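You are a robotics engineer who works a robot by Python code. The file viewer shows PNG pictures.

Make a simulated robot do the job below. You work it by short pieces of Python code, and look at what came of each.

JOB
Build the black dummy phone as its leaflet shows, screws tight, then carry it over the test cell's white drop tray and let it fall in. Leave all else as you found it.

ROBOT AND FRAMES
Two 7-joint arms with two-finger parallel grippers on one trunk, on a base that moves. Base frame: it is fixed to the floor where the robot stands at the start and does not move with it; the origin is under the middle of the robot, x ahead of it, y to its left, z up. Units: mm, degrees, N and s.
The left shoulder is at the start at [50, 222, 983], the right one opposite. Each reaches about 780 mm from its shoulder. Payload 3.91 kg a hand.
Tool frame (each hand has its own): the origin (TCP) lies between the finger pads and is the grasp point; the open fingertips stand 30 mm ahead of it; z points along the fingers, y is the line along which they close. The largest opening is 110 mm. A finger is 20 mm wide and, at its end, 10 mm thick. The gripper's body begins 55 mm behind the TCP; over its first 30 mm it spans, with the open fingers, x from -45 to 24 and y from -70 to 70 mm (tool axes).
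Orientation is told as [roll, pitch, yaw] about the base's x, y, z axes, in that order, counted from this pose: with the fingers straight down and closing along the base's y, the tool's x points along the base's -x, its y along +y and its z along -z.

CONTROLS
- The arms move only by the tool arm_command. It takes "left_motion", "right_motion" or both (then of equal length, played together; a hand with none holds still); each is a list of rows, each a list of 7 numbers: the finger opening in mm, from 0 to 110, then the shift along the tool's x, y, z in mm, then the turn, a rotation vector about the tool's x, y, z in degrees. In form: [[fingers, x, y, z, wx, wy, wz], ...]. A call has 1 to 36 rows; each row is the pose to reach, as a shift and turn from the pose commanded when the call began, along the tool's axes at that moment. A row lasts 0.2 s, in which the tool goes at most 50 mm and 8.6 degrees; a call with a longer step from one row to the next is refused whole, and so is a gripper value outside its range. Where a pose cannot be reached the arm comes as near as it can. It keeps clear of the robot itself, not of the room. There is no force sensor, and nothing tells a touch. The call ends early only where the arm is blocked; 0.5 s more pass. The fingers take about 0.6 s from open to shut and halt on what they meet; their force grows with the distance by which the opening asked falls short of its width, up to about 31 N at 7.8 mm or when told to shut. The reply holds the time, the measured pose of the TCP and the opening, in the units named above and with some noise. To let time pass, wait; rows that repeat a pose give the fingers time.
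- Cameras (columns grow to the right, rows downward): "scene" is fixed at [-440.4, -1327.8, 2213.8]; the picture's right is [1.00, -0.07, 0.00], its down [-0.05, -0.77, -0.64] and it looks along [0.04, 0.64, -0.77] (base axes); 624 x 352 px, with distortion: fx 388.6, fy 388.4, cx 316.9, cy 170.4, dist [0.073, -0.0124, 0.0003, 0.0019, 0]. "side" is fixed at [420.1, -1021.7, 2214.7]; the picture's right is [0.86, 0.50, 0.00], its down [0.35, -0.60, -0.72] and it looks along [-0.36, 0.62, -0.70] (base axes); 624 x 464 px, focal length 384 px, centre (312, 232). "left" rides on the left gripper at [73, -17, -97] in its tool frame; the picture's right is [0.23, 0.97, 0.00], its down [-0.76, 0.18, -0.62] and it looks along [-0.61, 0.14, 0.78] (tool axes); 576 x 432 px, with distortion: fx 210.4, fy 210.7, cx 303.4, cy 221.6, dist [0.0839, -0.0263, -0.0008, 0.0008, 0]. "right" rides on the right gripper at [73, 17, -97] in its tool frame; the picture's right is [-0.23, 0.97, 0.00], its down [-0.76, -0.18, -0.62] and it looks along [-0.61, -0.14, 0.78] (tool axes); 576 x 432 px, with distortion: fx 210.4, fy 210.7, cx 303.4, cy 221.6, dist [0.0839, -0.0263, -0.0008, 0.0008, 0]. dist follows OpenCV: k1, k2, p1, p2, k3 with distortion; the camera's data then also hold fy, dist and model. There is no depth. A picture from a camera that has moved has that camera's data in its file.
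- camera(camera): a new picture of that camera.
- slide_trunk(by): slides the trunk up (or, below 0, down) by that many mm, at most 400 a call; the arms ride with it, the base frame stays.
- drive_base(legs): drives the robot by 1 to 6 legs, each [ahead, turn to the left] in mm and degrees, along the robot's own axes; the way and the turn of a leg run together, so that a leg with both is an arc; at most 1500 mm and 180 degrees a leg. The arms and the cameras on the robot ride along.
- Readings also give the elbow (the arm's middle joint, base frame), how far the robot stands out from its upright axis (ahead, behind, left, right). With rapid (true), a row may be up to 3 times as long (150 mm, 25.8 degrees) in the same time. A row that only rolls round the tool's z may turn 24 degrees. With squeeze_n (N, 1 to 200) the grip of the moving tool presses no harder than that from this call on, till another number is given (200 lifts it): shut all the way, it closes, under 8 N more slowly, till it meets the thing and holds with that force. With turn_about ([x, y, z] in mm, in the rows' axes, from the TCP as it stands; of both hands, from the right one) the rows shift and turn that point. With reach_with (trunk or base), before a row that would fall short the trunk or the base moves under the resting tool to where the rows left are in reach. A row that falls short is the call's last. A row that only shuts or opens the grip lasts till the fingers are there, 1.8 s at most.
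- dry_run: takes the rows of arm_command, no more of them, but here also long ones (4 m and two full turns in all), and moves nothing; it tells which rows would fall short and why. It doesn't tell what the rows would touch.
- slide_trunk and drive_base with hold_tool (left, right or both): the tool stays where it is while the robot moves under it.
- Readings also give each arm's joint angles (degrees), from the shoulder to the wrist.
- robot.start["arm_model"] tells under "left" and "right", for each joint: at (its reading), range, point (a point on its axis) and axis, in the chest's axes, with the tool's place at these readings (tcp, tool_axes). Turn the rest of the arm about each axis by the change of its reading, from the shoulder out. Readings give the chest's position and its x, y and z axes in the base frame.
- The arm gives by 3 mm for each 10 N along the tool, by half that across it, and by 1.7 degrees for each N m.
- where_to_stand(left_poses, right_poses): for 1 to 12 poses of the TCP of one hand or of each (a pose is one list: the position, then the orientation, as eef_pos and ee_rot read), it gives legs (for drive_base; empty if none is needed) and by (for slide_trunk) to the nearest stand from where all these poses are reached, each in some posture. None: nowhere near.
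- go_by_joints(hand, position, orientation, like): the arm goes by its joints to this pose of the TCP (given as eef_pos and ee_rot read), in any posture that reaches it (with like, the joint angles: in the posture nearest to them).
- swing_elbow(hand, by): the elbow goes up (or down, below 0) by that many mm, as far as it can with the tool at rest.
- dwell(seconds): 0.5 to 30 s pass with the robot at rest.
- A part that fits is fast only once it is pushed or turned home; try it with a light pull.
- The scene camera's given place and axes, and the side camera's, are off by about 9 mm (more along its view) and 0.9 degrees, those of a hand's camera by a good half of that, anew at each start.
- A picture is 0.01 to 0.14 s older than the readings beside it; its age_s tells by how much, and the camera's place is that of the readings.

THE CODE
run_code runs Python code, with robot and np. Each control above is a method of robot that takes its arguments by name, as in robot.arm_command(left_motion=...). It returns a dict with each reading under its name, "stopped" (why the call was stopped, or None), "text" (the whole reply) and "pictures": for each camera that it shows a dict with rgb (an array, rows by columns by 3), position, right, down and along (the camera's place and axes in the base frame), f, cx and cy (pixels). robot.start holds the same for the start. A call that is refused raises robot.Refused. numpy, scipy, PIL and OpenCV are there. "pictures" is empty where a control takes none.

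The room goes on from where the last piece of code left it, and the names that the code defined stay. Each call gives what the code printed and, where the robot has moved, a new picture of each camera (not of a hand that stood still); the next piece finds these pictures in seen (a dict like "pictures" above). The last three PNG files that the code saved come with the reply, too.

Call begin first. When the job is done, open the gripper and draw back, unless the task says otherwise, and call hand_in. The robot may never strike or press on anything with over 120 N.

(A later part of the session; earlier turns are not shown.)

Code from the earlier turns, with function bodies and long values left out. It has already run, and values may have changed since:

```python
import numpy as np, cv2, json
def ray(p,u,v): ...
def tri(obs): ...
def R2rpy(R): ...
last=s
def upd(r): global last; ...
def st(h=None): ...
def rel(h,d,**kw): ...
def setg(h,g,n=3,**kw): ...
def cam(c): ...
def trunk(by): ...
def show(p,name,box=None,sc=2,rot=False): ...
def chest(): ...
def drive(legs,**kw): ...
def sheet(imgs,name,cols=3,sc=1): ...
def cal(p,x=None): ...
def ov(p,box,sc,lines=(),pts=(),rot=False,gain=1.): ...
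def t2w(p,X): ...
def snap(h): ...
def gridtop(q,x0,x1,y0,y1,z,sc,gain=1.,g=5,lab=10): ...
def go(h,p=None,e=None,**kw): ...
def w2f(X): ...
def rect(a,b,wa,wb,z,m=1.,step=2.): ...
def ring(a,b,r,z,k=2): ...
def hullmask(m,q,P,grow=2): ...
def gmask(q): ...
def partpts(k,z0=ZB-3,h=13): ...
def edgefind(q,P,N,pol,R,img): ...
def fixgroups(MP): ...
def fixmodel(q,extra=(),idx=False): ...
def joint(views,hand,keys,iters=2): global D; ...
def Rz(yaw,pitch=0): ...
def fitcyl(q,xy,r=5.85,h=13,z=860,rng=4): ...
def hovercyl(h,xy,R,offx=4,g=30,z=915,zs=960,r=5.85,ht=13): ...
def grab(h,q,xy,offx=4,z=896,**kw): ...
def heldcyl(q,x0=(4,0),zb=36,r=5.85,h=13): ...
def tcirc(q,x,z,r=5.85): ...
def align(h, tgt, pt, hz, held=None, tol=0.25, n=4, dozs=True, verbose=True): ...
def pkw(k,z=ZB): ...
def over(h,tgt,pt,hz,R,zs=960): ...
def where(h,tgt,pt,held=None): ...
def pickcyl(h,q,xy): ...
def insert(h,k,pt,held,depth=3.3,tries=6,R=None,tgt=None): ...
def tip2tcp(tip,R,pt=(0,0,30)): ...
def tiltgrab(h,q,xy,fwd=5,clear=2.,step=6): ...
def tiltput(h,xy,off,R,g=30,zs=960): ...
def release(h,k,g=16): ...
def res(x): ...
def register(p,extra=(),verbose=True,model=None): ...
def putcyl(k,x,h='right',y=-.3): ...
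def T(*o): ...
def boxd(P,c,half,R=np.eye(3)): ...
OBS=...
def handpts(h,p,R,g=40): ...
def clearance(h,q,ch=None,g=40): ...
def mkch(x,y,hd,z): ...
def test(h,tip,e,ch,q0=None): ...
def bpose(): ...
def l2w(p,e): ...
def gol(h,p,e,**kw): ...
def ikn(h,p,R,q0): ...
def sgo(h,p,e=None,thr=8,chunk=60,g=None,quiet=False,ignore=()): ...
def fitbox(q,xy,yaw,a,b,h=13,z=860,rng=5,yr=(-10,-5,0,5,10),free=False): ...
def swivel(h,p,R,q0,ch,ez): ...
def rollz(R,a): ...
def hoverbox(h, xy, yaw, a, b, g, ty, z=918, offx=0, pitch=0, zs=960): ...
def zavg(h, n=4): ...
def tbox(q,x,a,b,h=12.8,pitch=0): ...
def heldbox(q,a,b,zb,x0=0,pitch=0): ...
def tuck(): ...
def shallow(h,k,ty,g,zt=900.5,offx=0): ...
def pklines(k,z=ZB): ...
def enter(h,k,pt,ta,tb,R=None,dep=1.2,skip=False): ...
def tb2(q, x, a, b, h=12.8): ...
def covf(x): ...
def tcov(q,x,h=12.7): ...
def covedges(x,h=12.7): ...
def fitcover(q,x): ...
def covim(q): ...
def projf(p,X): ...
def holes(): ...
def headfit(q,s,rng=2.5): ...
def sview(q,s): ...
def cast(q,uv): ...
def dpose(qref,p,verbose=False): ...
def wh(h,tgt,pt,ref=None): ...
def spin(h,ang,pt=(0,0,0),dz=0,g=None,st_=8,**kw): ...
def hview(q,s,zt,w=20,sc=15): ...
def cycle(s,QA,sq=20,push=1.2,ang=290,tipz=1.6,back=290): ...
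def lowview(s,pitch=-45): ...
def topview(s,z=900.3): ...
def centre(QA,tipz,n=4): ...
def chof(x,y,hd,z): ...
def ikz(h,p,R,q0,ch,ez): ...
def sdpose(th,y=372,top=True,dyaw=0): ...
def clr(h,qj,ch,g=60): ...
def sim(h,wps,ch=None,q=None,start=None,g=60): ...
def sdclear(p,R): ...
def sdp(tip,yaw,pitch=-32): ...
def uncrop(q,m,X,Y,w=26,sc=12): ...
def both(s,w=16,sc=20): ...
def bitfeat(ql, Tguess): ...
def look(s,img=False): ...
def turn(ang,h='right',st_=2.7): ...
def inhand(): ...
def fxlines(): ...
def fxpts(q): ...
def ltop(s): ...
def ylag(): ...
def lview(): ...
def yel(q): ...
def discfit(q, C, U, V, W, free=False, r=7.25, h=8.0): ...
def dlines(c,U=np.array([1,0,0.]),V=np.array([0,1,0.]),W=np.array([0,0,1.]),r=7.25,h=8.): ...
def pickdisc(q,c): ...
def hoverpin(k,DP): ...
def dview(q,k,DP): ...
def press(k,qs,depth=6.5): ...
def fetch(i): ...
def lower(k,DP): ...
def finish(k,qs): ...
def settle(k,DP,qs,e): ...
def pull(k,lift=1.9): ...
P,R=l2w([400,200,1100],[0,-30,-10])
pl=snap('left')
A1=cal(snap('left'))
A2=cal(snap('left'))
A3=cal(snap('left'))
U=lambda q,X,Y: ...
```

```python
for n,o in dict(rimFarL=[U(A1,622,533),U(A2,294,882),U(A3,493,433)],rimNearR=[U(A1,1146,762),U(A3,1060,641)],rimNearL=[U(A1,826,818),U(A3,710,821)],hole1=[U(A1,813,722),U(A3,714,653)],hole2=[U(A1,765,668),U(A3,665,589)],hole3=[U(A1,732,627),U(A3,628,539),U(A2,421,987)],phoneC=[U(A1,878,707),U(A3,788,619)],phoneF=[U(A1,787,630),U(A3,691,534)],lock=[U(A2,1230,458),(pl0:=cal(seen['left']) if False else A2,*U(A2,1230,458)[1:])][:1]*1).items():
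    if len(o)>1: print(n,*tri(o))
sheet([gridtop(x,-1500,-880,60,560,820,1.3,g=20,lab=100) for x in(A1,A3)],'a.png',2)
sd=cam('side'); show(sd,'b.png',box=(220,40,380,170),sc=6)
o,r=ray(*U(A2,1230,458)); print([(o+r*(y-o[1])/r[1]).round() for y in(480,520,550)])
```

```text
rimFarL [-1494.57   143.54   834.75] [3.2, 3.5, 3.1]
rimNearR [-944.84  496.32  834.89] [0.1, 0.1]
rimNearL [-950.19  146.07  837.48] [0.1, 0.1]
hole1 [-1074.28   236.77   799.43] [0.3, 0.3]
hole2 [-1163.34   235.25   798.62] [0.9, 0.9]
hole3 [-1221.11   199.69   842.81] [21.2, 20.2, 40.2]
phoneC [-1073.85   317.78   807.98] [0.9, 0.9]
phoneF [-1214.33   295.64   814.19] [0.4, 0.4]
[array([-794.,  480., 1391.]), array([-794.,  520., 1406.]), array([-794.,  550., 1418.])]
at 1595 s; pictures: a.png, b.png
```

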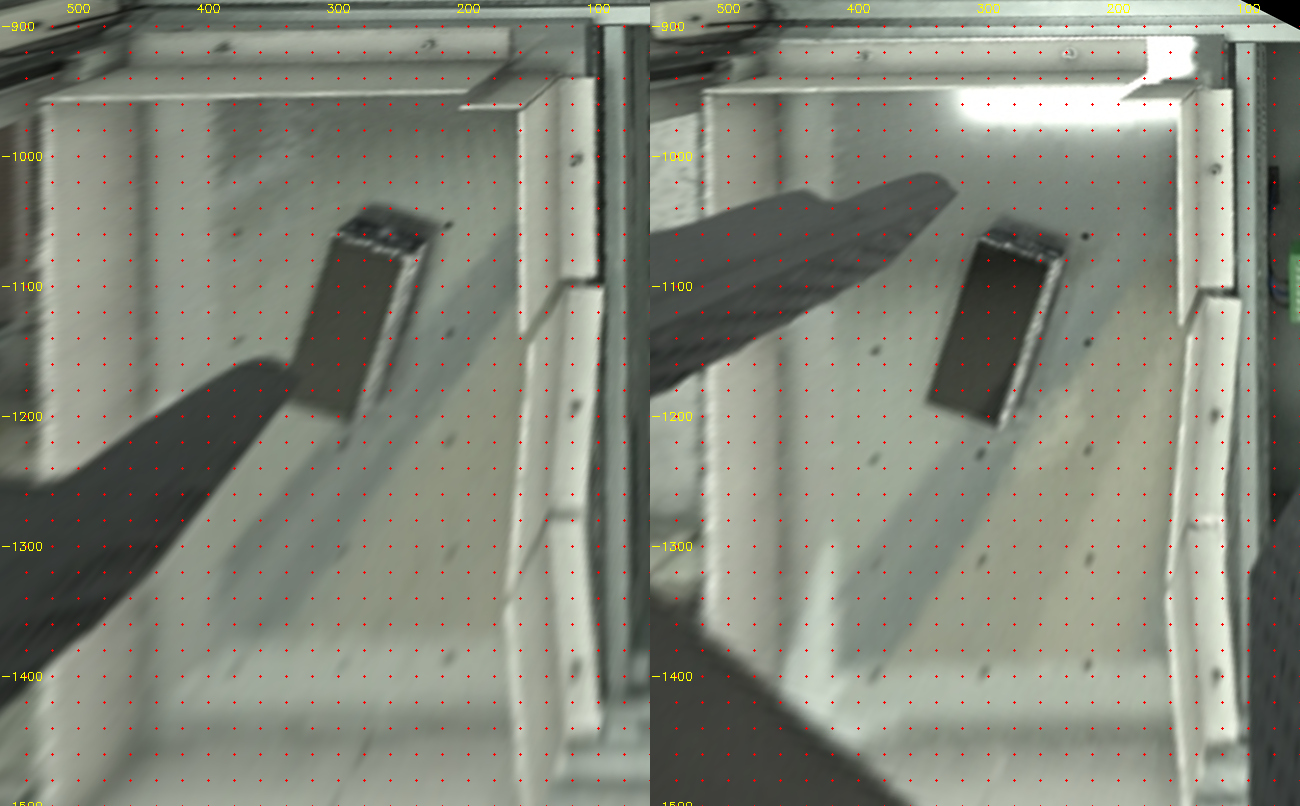

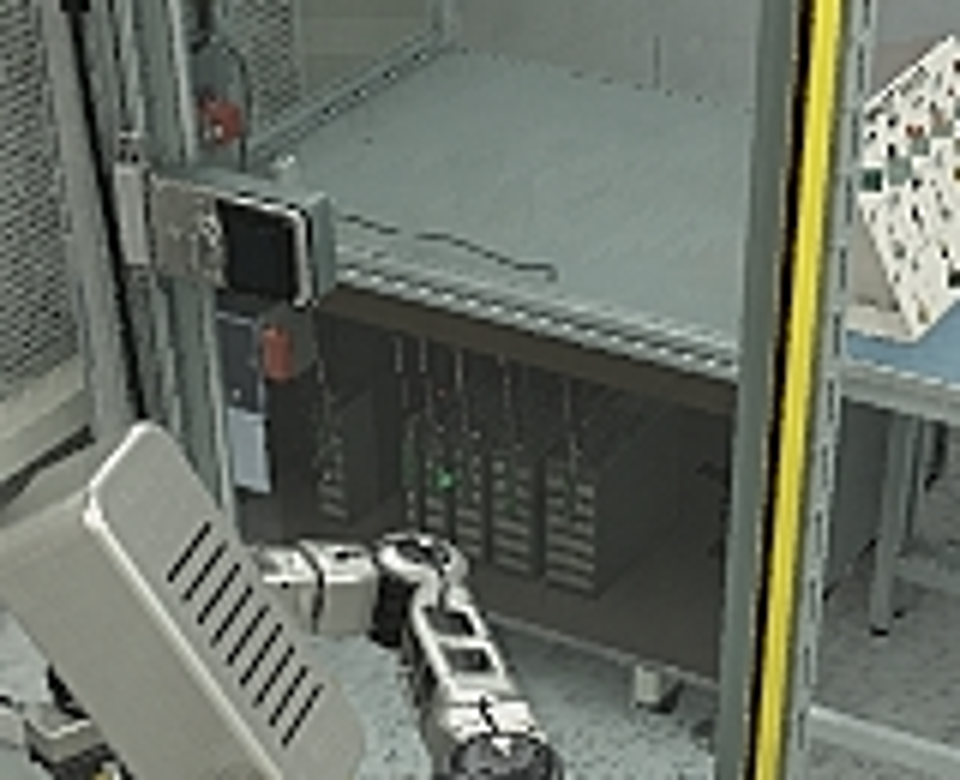

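```python
OBS['door']=(np.array([-870.,570,1000]),np.array([640.,30,1000]),np.eye(3)); OBS['cpost']=(np.array([-900.,530,1000]),np.array([60.,40,1000]),np.eye(3)); OBS['back']=(np.array([-1540.,0,1000]),np.array([30.,900,1000]),np.eye(3))
P,R=l2w([380,200,1120],[0,-20,-10]); sgo('left',P,R,thr=20)
for (x,y,hd) in[(-575,-22,210),(-575,-22,225),(-575,30,215)]:
  for yaw in(180,135,95):
    ch=chof(x,y,hd,1225); out=[]
    for ez in(-60,40):
        qj,er=ikz('right',[-1335,315,1132],Rz(yaw),np.array([90,60,-90,40,-90,80,-70.]),ch,ez); cl,el=clr('right',qj,ch); out.append((round(er),cl[0],el.round()))
    print(x,y,hd,yaw,out,qj.round())
```

```text
[-731.18 -145.08 1119.64] [  86.1   54.6  -59.   128.    87.3 -103.8   60. ] [(291, 'hand', 'cab'), (348, 'upper', 'cab'), (356, 'fore', 'cab')] [-636.03 -428.47 1179.65]
-575 -22 210 180 [(47, (155, 'upper', 'cpost'), array([-993.,  277., 1272.])), (47, (155, 'upper', 'cpost'), array([-993.,  277., 1273.]))] [ 108.   59. -105.   32.  -90.   89. -172.]
-575 -22 210 135 [(33, (122, 'hand', 'back'), array([-1013.,   225.,  1271.])), (33, (122, 'hand', 'back'), array([-1013.,   225.,  1272.]))] [ 103.   49.  -93.    8.  -96.   91. -147.]
-575 -22 210 95 [(33, (129, 'hand', 'back'), array([-1013.,   225.,  1271.])), (33, (129, 'hand', 'back'), array([-1013.,   225.,  1272.]))] [ 102.   49.  -82.    8. -106.   92. -107.]
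-575 -22 225 180 [(42, (148, 'hand', 'back'), array([-1006.,   272.,  1272.])), (42, (148, 'hand', 'back'), array([-1006.,   272.,  1273.]))] [ 150.   79. -147.   40.  -90.   91. -172.]
-575 -22 225 135 [(19, (108, 'hand', 'back'), array([-1042.,   205.,  1273.])), (19, (108, 'hand', 'back'), array([-1043.,   204.,  1273.]))] [ 113.   68.  -96.    8. -104.   96. -152.]
-575 -22 225 95 [(19, (115, 'hand', 'back'), array([-1042.,   205.,  1273.])), (19, (115, 'hand', 'back'), array([-1043.,   204.,  1273.]))] [ 112.   68.  -94.    8. -106.   96. -112.]
-575 30 215 180 [(29, (136, 'upper', 'cpost'), array([-1013.,   302.,  1271.])), (29, (136, 'upper', 'cpost'), array([-1013.,   301.,  1272.]))] [ 109.   61. -104.   31.  -90.   93. -172.]
-575 30 215 135 [(18, (108, 'hand', 'back'), array([-1031.,   248.,  1273.])), (18, (108, 'hand', 'back'), array([-1031.,   247.,  1273.]))] [ 104.   51.  -90.    8.  -99.   95. -144.]
-575 30 215 95 [(18, (115, 'hand', 'back'), array([-1031.,   248.,  1273.])), (18, (115, 'hand', 'back'), array([-1031.,   247.,  1273.]))] [ 103.   51.  -86.    8. -104.   96. -104.]
at 1600 s; pictures: scene, left, side
```

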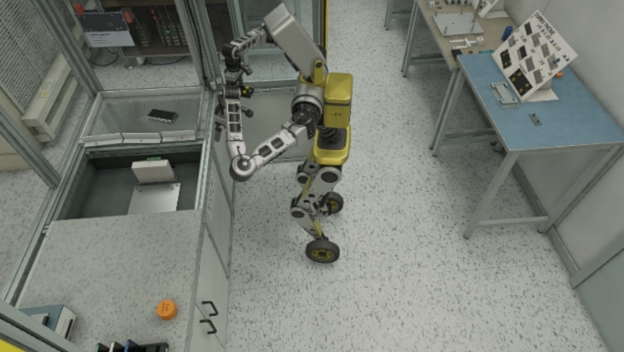

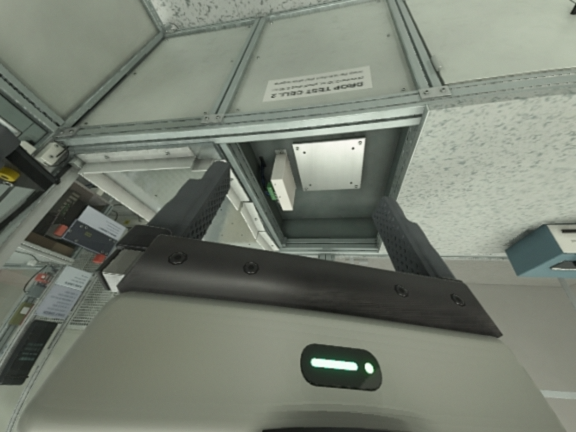

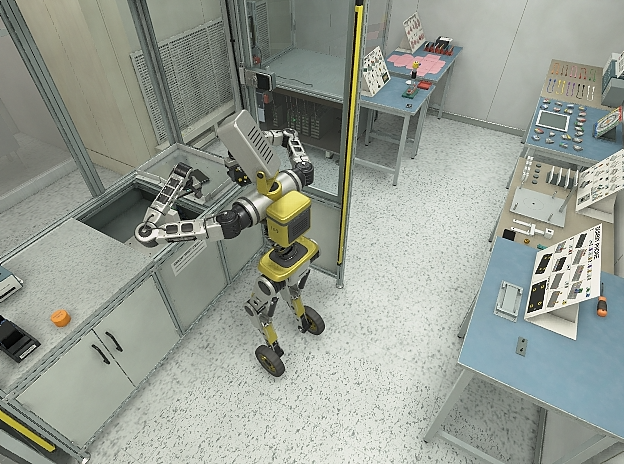

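```python
x,y,hd=bpose(); drive([[0,180-hd]]); x,y,hd=bpose(); drive([[x+578,0]]); st('right')
x,y,hd=bpose(); drive([[0,(270-hd)%360]]); x,y,hd=bpose(); drive([[-(135-y),0]]); x,y,hd=bpose(); drive([[0,((247-hd)+180)%360-180]]); st('right'); st('left'); print(last['stands out'])
```

```text
None [] [-324.1, -26.3, -180.0] [-318.3, -26.2, 1182.0]
None [] [-571.5, -29.3, -179.2] [-571.5, -28.9, 1182.3]
right pos [-984.6   97.4 1060.8] rot [  0.   -0.1 170.9] open 57.6 cmd [-984.6   97.4 1060.8] J [  91.    37.7  -78.1  107.1  -85.6  101.6 -100.1] elb [-873.6  358.  1193.6]
None [] [-570.9, -26.8, -90.2] [-571.6, -29.0, 1182.8]
None [] [-571.7, 138.2, -90.0] [-568.9, 134.6, 1182.0]
None [] [-569.2, 131.8, -112.9] [-569.1, 134.8, 1182.0]
right pos [-850.2 -194.  1060.6] rot [   0.    -0.1 -122.9] open 57.6 cmd [-850.2 -194.  1060.6] J [  91.    37.6  -78.   107.1  -85.6  101.6 -100.1] elb [-1043.     11.6  1191.3]
left pos [-541.2 -292.1 1119. ] rot [   0.2  -20.  -123. ] open 109.6 cmd [-541.2 -292.1 1119. ] J [  86.1   54.5  -59.1  127.9   87.3 -103.9   59.9] elb [-240.8 -260.1 1178.2]
[460.0, 293.0, 522.0, 452.0]
at 1628 s; pictures: scene, right, left, side
```

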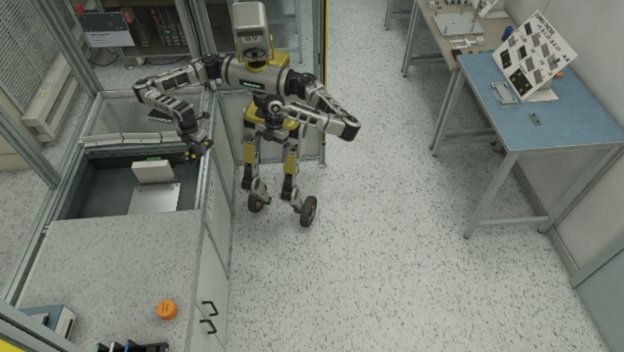

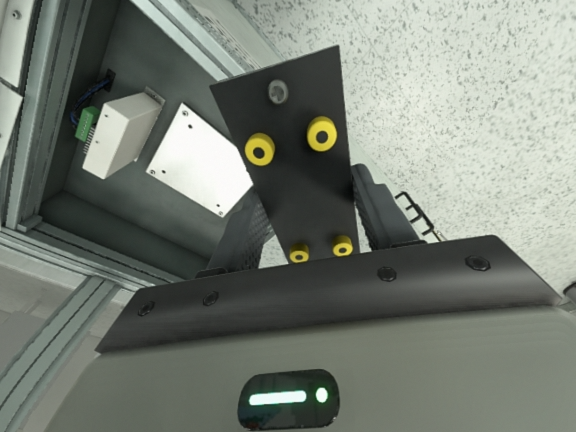

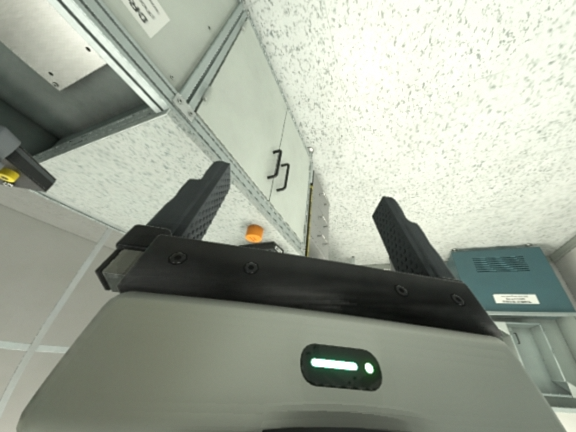

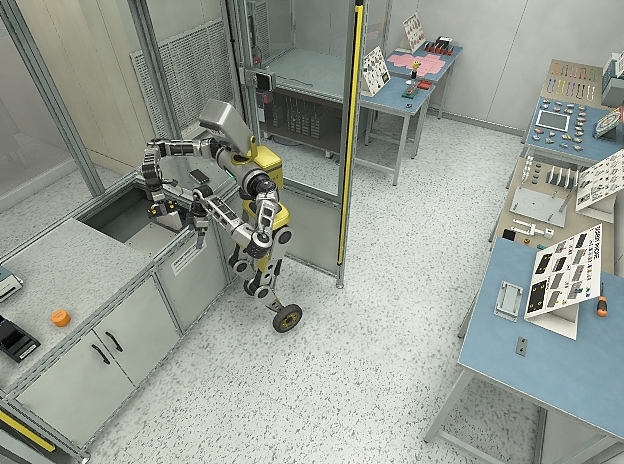

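```python
trunk(45); print(chest()[0])
W4=[([-1050,-130,1120],Rz(195)),([-1220,40,1130],Rz(145)),([-1310,220,1132],Rz(105)),([-1330,315,1132],Rz(90))]
qq,cur=sim('right',W4,g=58)
```

```text
[-568.9  135.1 1226.2]
[-1050, -130, 1120] [ 92.  65. -77. 100. -86. 105. -93.] elb [-1090.   146.  1236.] (248, 'hand', 'cab') err 0
[-1220, 40, 1130] [ 94.  90. -76.  85. -92. 108. -83.] elb [-1075.   274.  1232.] (182, 'upper', 'cpost') err 0
[-1310, 220, 1132] [  94.   99.  -71.   60. -103.  109.  -80.] elb [-1055.   319.  1230.] (119, 'hand', 'back') err 0
[-1330, 315, 1132] [  93.   99.  -62.   41. -115.  109.  -86.] elb [-1055.   318.  1234.] (108, 'hand', 'back') err 0
at 1629 s; pictures: scene, right, left, side
```

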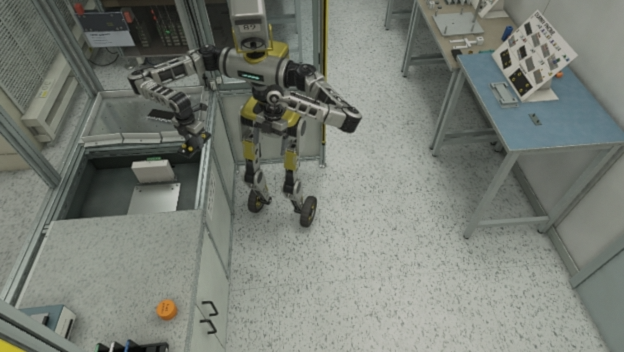

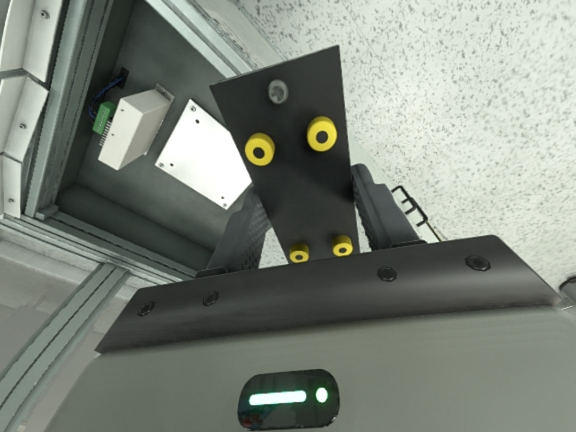

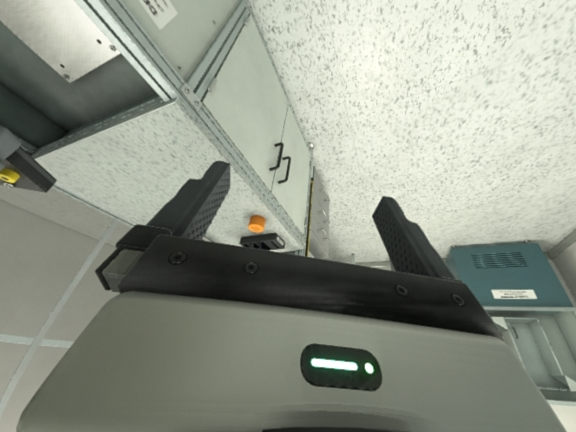

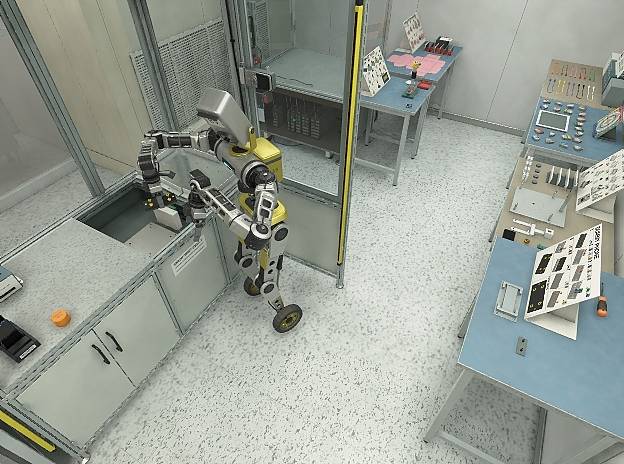

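```python
W4[-1]=([-1340,320,1132],Rz(90))
for p,R in W4: sgo('right',p,R,thr=40)
q=cal(snap('right')); print(q['tcp'][0],R2rpy(q['tcp'][1]))
def foot(z):
    X=t2w(q,[[70,29,32],[70,-29,32],[-70,-29,32],[-70,29,32],[70,29,32]]); X[:,2]=z; return X
rim=np.array([[-947,147,835],[-945,496,835],[-1495,496,835],[-1495,145,835],[-947,147,835.]])
dens=lambda L:np.vstack([np.linspace(a,b,12) for a,b in zip(L[:-1],L[1:])])
show(ov(q,(0,0,576,290),2.4,[(dens(foot(800)),(0,255,0)),dens(rim)]),'a.png',sc=1)
sc_=cam('scene'); sd=cam('side'); sheet([ov(sc_,(60,30,240,170),4,[(dens(foot(800)),(0,255,0)),dens(rim)]),ov(sd,(110,90,290,230),4,[(dens(foot(800)),(0,255,0)),dens(rim)])],'b.png',2)
```

```text
[-1049.49  -129.37  1120.36] [ 90.5  65.2 -74.7 100.4 -86.8 105.3 -92.2] [(258, 'upper', 'cpost'), (260, 'hand', 'cab'), (304, 'upper', 'door')] [-1089.68   147.19  1232.65]
[-1219.85    39.79  1130.21] [ 88.   89.6 -70.1  85.1 -91.5 108.2 -82.8] [(183, 'upper', 'cpost'), (194, 'fore', 'cpost'), (207, 'upper', 'door')] [-1074.98   272.56  1232.21]
[-1310.39   220.36  1131.64] [ 83.8  99.8 -63.1  59.5 -99.9 108.2 -79.6] [(118, 'hand', 'back'), (133, 'upper', 'cpost'), (141, 'fore', 'cpost')] [-1053.92   321.2   1233.41]
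[-1340.12   319.7   1131.73] [  80.3   94.3  -43.    31.8 -122.7  109.3  -91. ] [(97, 'hand', 'back'), (117, 'fore', 'back'), (124, 'wrist', 'back')] [-1065.37   298.03  1236.72]
[-1340.25   319.73  1131.38] [-0.1  -0.07 90.08]
at 1643 s; pictures: scene, right, side, a.png, b.png
```

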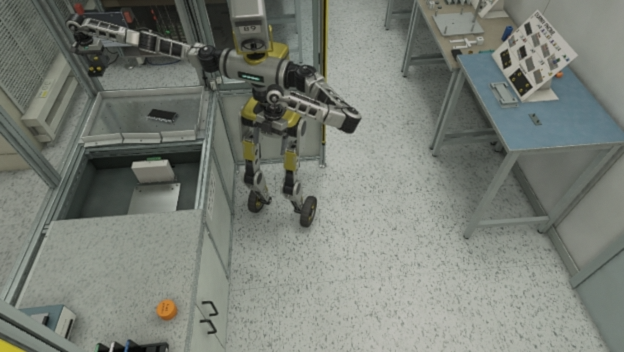

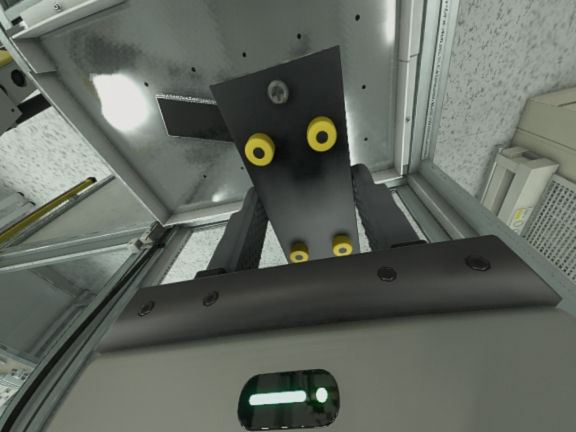

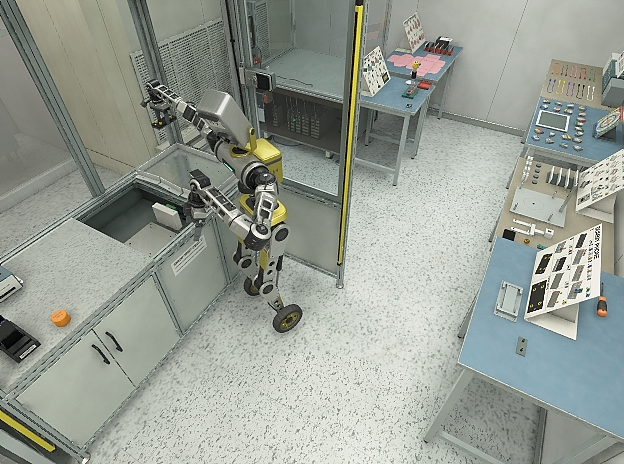

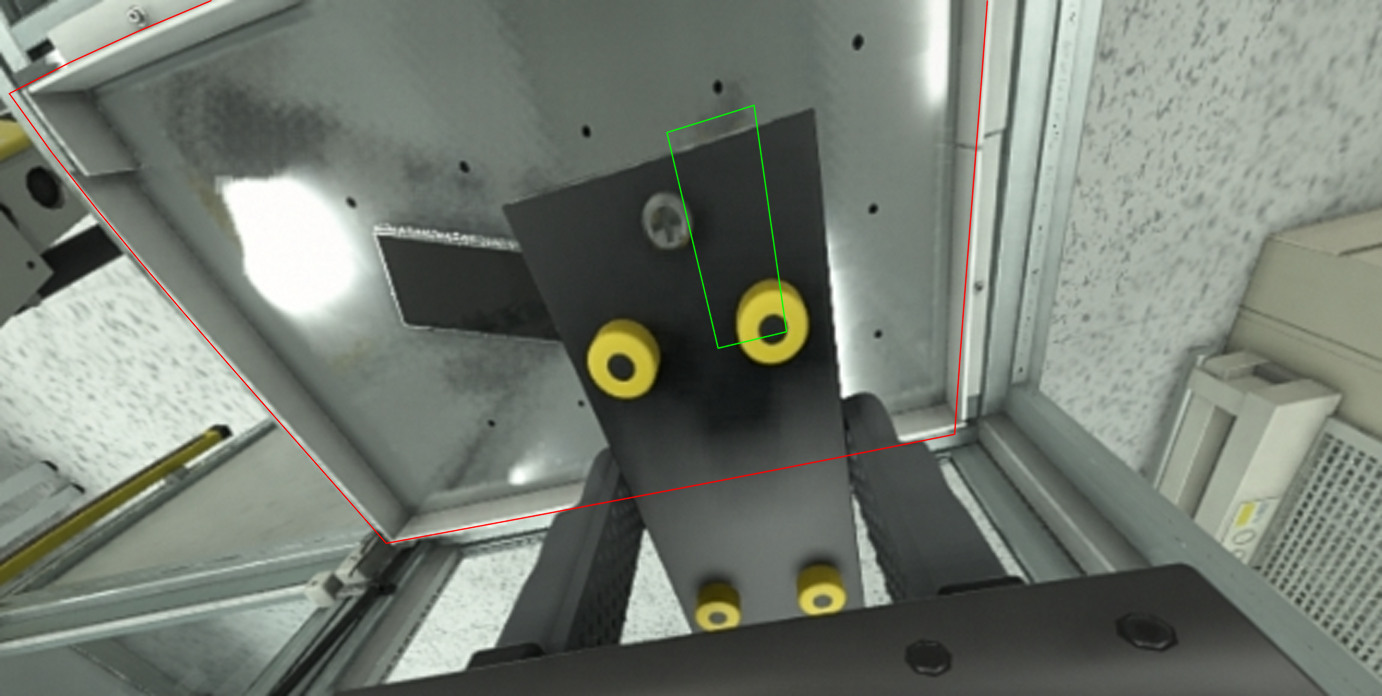

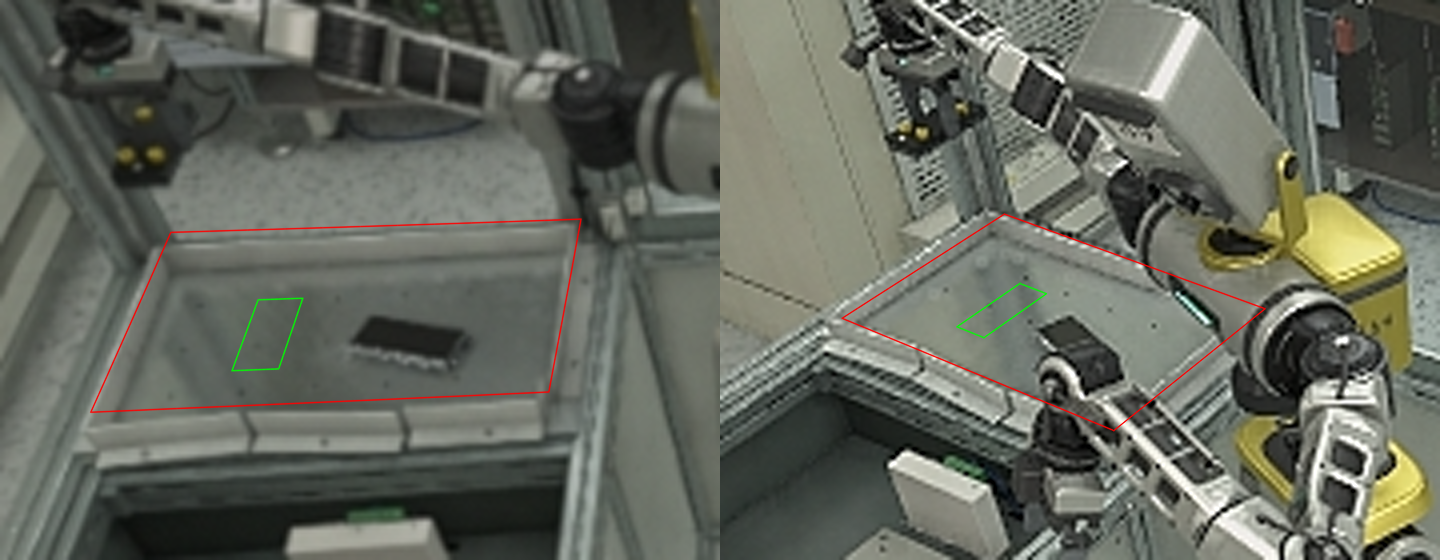

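```python
rel('right',[0,3,3],step=2); upd(robot.dwell(seconds=1)); st('right')
setg('right',100,3); upd(robot.dwell(seconds=2))
q=cal(snap('right')); show(q,'a.png',box=(120,0,460,240),sc=4)
```

```text
right pos [-1340.5   322.2  1136. ] rot [-0.1  0.  90.1] open 57.7 cmd [-1340.12   322.7   1134.73] J [  80.4   93.7  -39.5   30.7 -126.6  110.2  -92.5] elb [-1066.6   296.8  1239.3]
at 1648 s; pictures: scene, right, side, a.png
```

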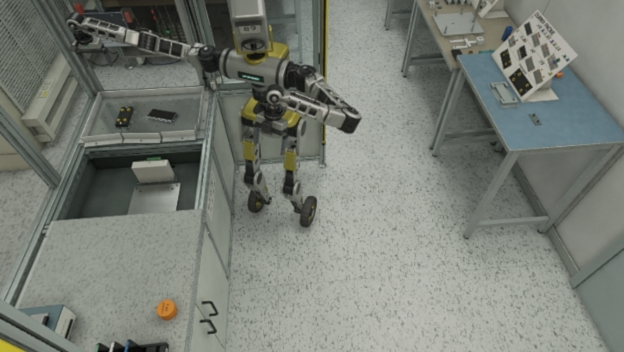

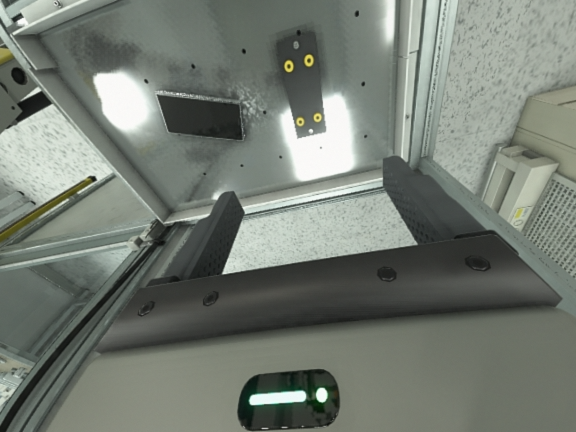

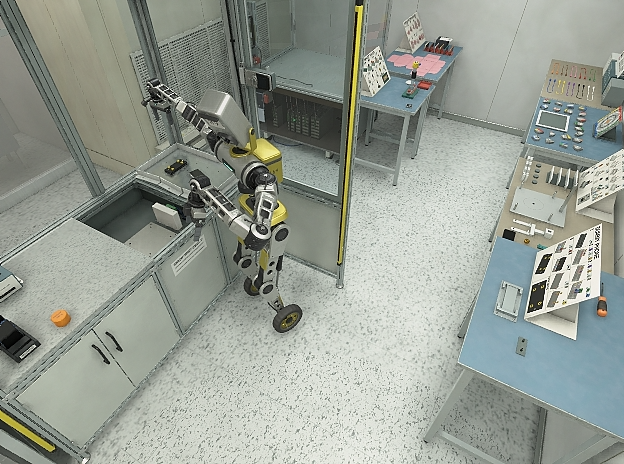

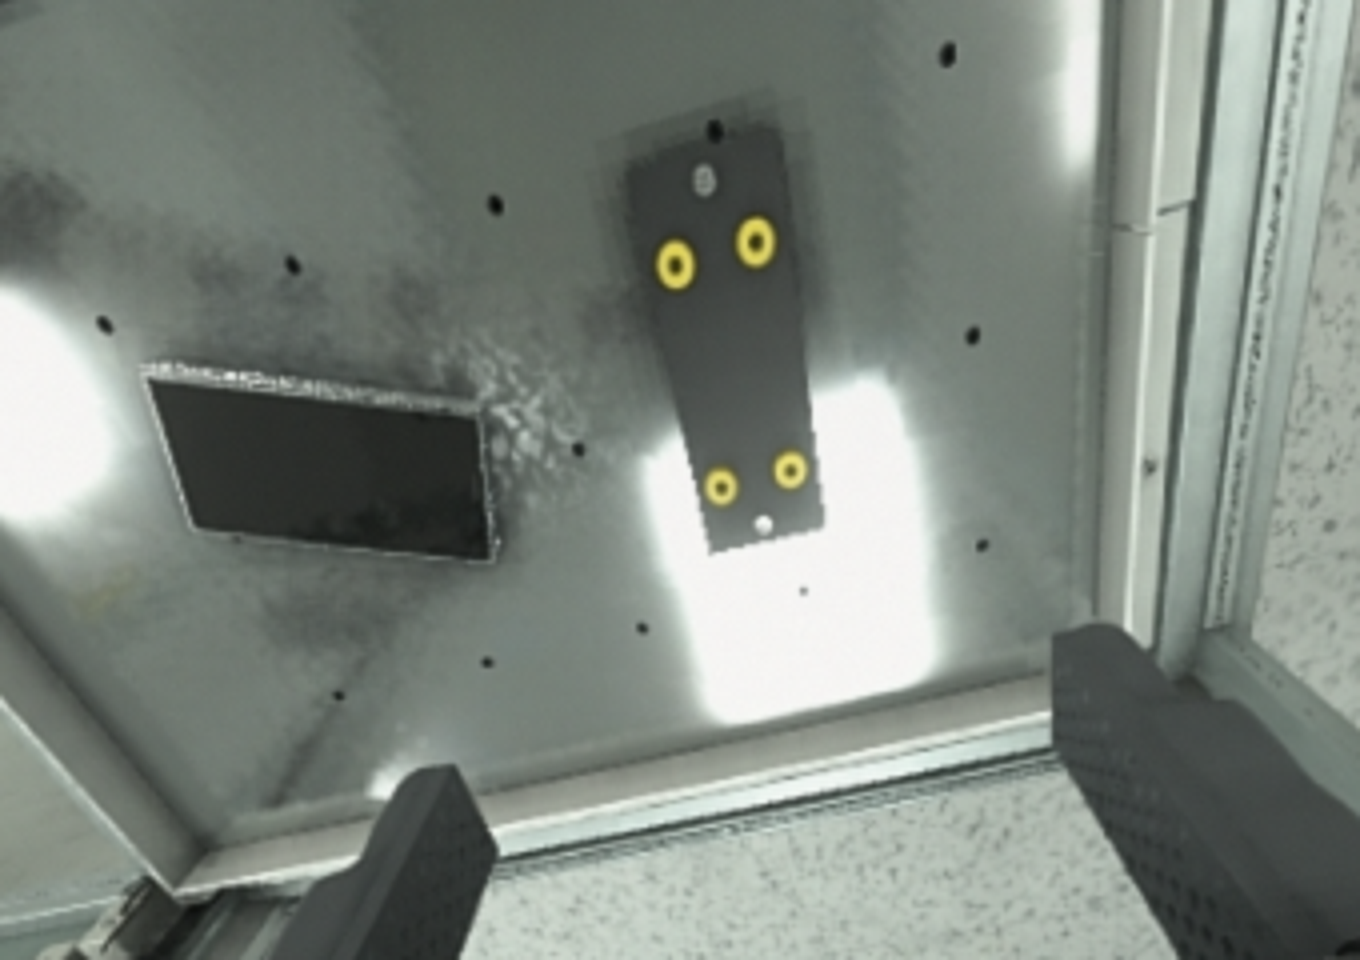

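```python
sgo('right',[-1290,320,960],Rz(170,-25),thr=40); q=cal(snap('right')); show(q,'a.png',box=(130,30,480,260),sc=4,rot=True)
sgo('right',[-1290,280,1100],Rz(130,0),thr=40,quiet=True); sgo('right',[-1200,40,1120],Rz(165),thr=40,quiet=True); sgo('right',[-1030,-130,1110],Rz(205),thr=40,quiet=True)
P,R=l2w([400,-150,1110],[0,-10,0]); sgo('right',P,R,thr=40)
drive([[0,23]]); drive([[250,0]]); drive([[0,90]]); drive([[430,0]]); print(last['stands out'])
s0=robot.start['pictures']; sheet([s0['scene']['rgb'],cam('scene')['rgb'],s0['side']['rgb'],cam('side')['rgb']],'b.png',2,sc=1.25)
```

```text
HALT before [-1304.32   320.77  1009.92] [(26, 'upper', 'cpost'), (34, 'fore', 'cpost'), (73, 'upper', 'door')] 0.005426416062527598 [  87.85  121.55  -95.15   80.9  -102.24   71.16 -117.27]
right pos [-1309.9   322.2  1035.4] rot [  4.5 -14.5 134.7] open 99.5 cmd [-1311.48   321.16  1034.88] J [  87.1  118.6  -89.5   75.2 -100.2   79.  -110.3] elb [-993.9  396.7 1225.7]
Traceback (most recent call last):
  File "code186", line 2, in <module>
    sgo('right',[-1290,320,960],Rz(170,-25),thr=40); q=cal(snap('right')); show(q,'a.png',box=(130,30,480,260),sc=4,rot=True)
    ~~~^^^^^^^^^^^^^^^^^^^^^^^^^^^^^^^^^^^^^^^^^^^^
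  File "code54", line 11, in sgo
    if (cl and cl[0][0]<thr) or er>8: print('HALT before',P,cl,er,q); st(h); raise Short('clear')
                                                                             ^^^^^^^^^^^^^^^^^^^^
Short: clear
at 1652 s; pictures: scene, right, side
```

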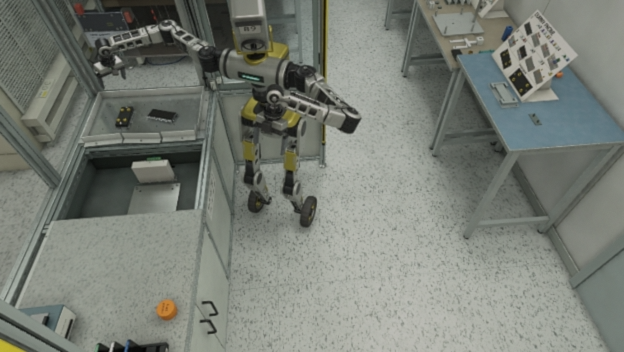

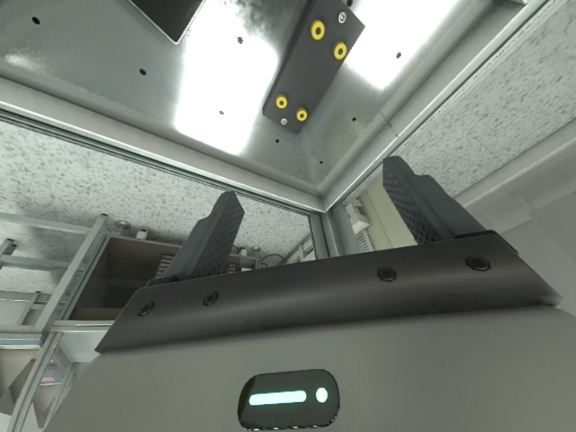

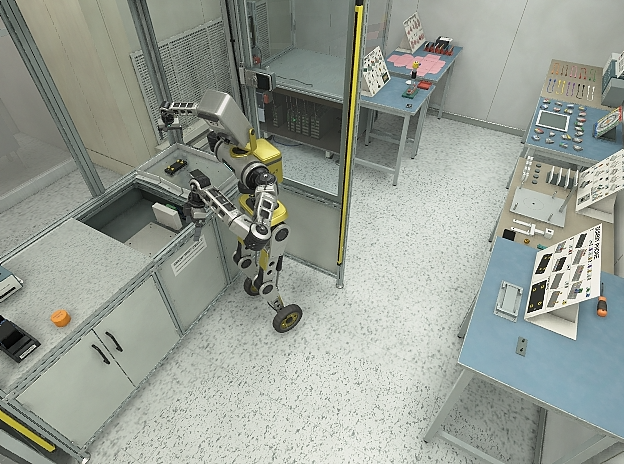

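```python
q=cal(snap('right')); show(q,'a.png',box=(240,0,390,150),sc=6,rot=True)
sgo('right',[-1315,220,1070],Rz(135,-5),thr=35); sgo('right',[-1200,40,1120],Rz(165),thr=40,quiet=True); sgo('right',[-1030,-130,1110],Rz(205),thr=40,quiet=True)
P,R=l2w([400,-150,1110],[0,-10,0]); sgo('right',P,R,thr=40)
drive([[0,23]]); drive([[250,0]]); drive([[0,90]]); drive([[430,0]]); print(last['stands out'])
s0=robot.start['pictures']; sheet([s0['scene']['rgb'],cam('scene')['rgb'],s0['side']['rgb'],cam('side')['rgb']],'b.png',2,sc=1.25)
```

```text
[-1314.4    220.57  1069.94] [  83.5  103.8  -77.8   67.1  -95.8   94.6 -104.9] [(114, 'upper', 'cpost'), (118, 'hand', 'back'), (122, 'fore', 'cpost')] [-1044.07   337.49  1229.6 ]
[-863.55 -177.94 1110.42] [  88.7   43.5  -74.1  118.2  -93.6  100.9 -107. ] [(249, 'hand', 'cab'), (257, 'upper', 'cpost'), (304, 'upper', 'door')] [-1058.3     39.68  1228.11]
None [] [-568.2, 132.7, -90.3] [-569.3, 135.5, 1227.8]
None [] [-567.9, -109.3, -90.5] [-571.7, -112.8, 1228.0]
None [] [-570.2, -109.7, -0.6] [-571.6, -112.9, 1228.0]
None [] [-138.2, -116.6, -0.1] [-140.5, -113.5, 1226.9]
[437.0, 293.0, 522.0, 479.0]
at 1675 s; pictures: scene, right, left, side, a.png, b.png
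```

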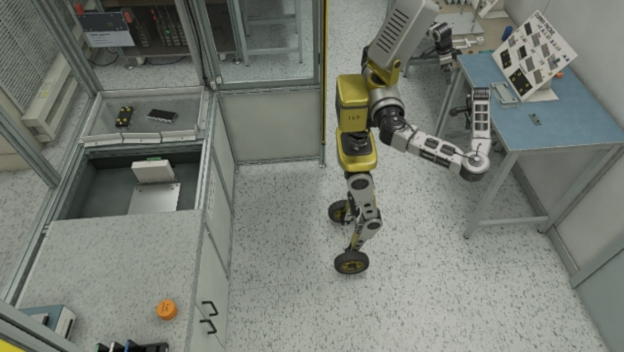

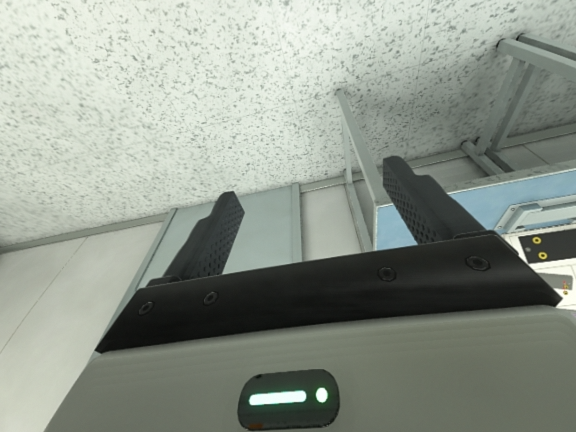

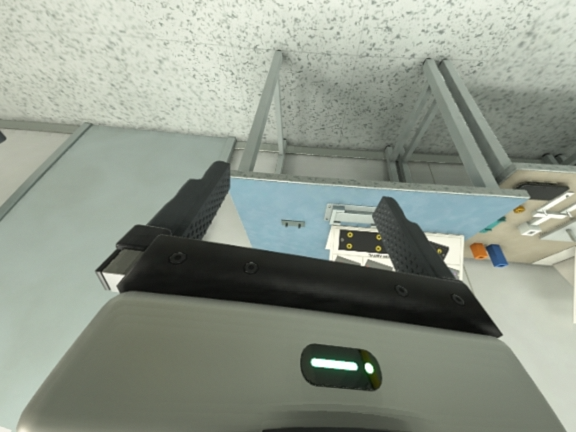

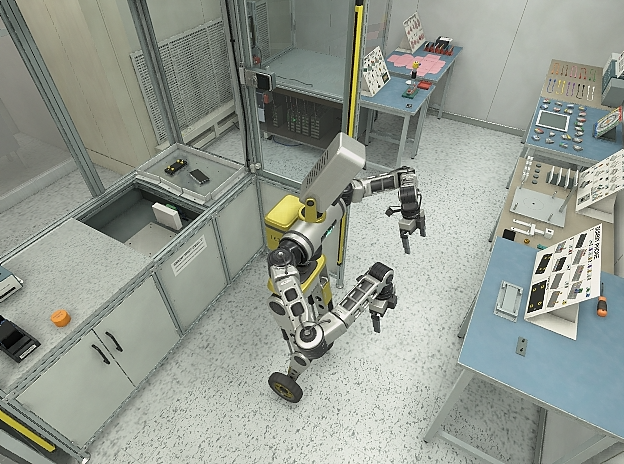

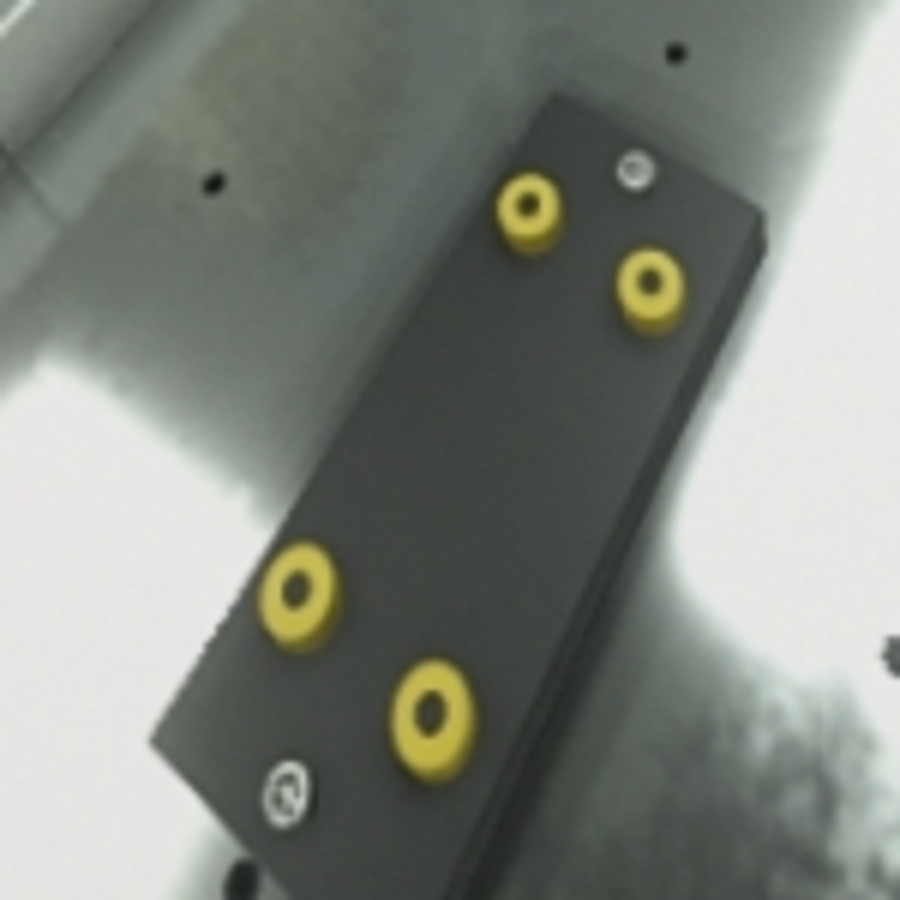

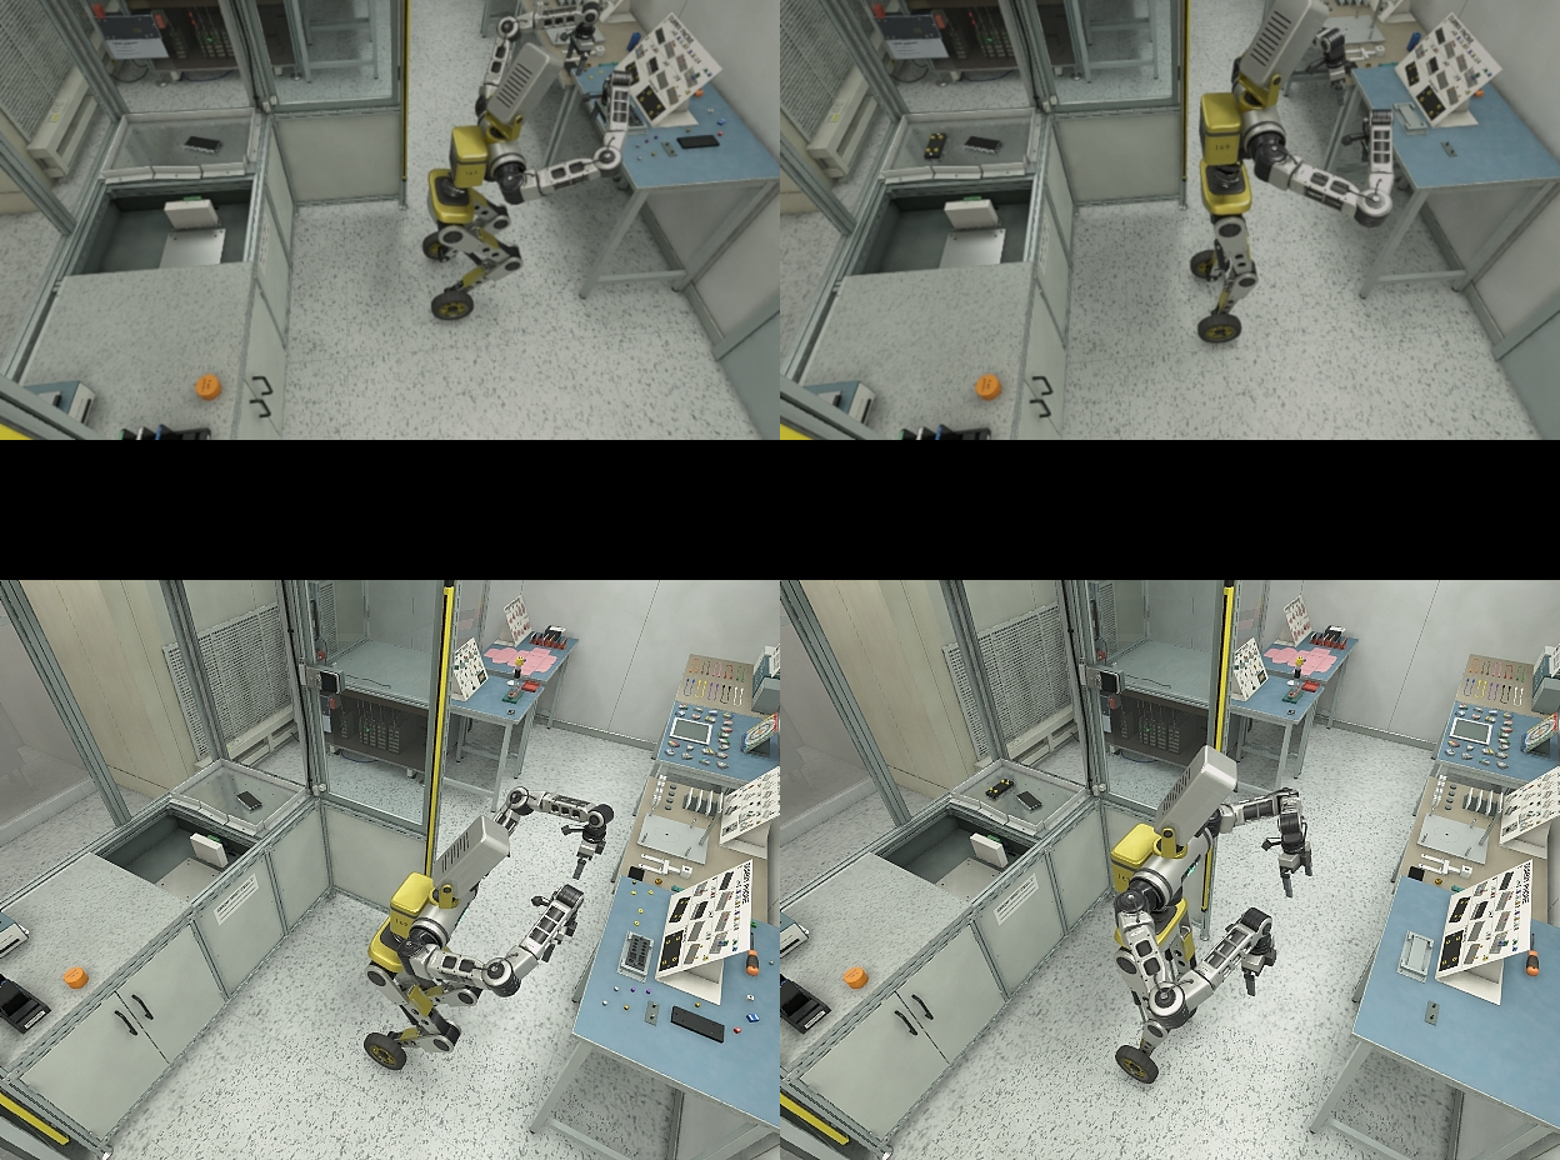

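Request:
hand_in()

```text
Handed in.
```

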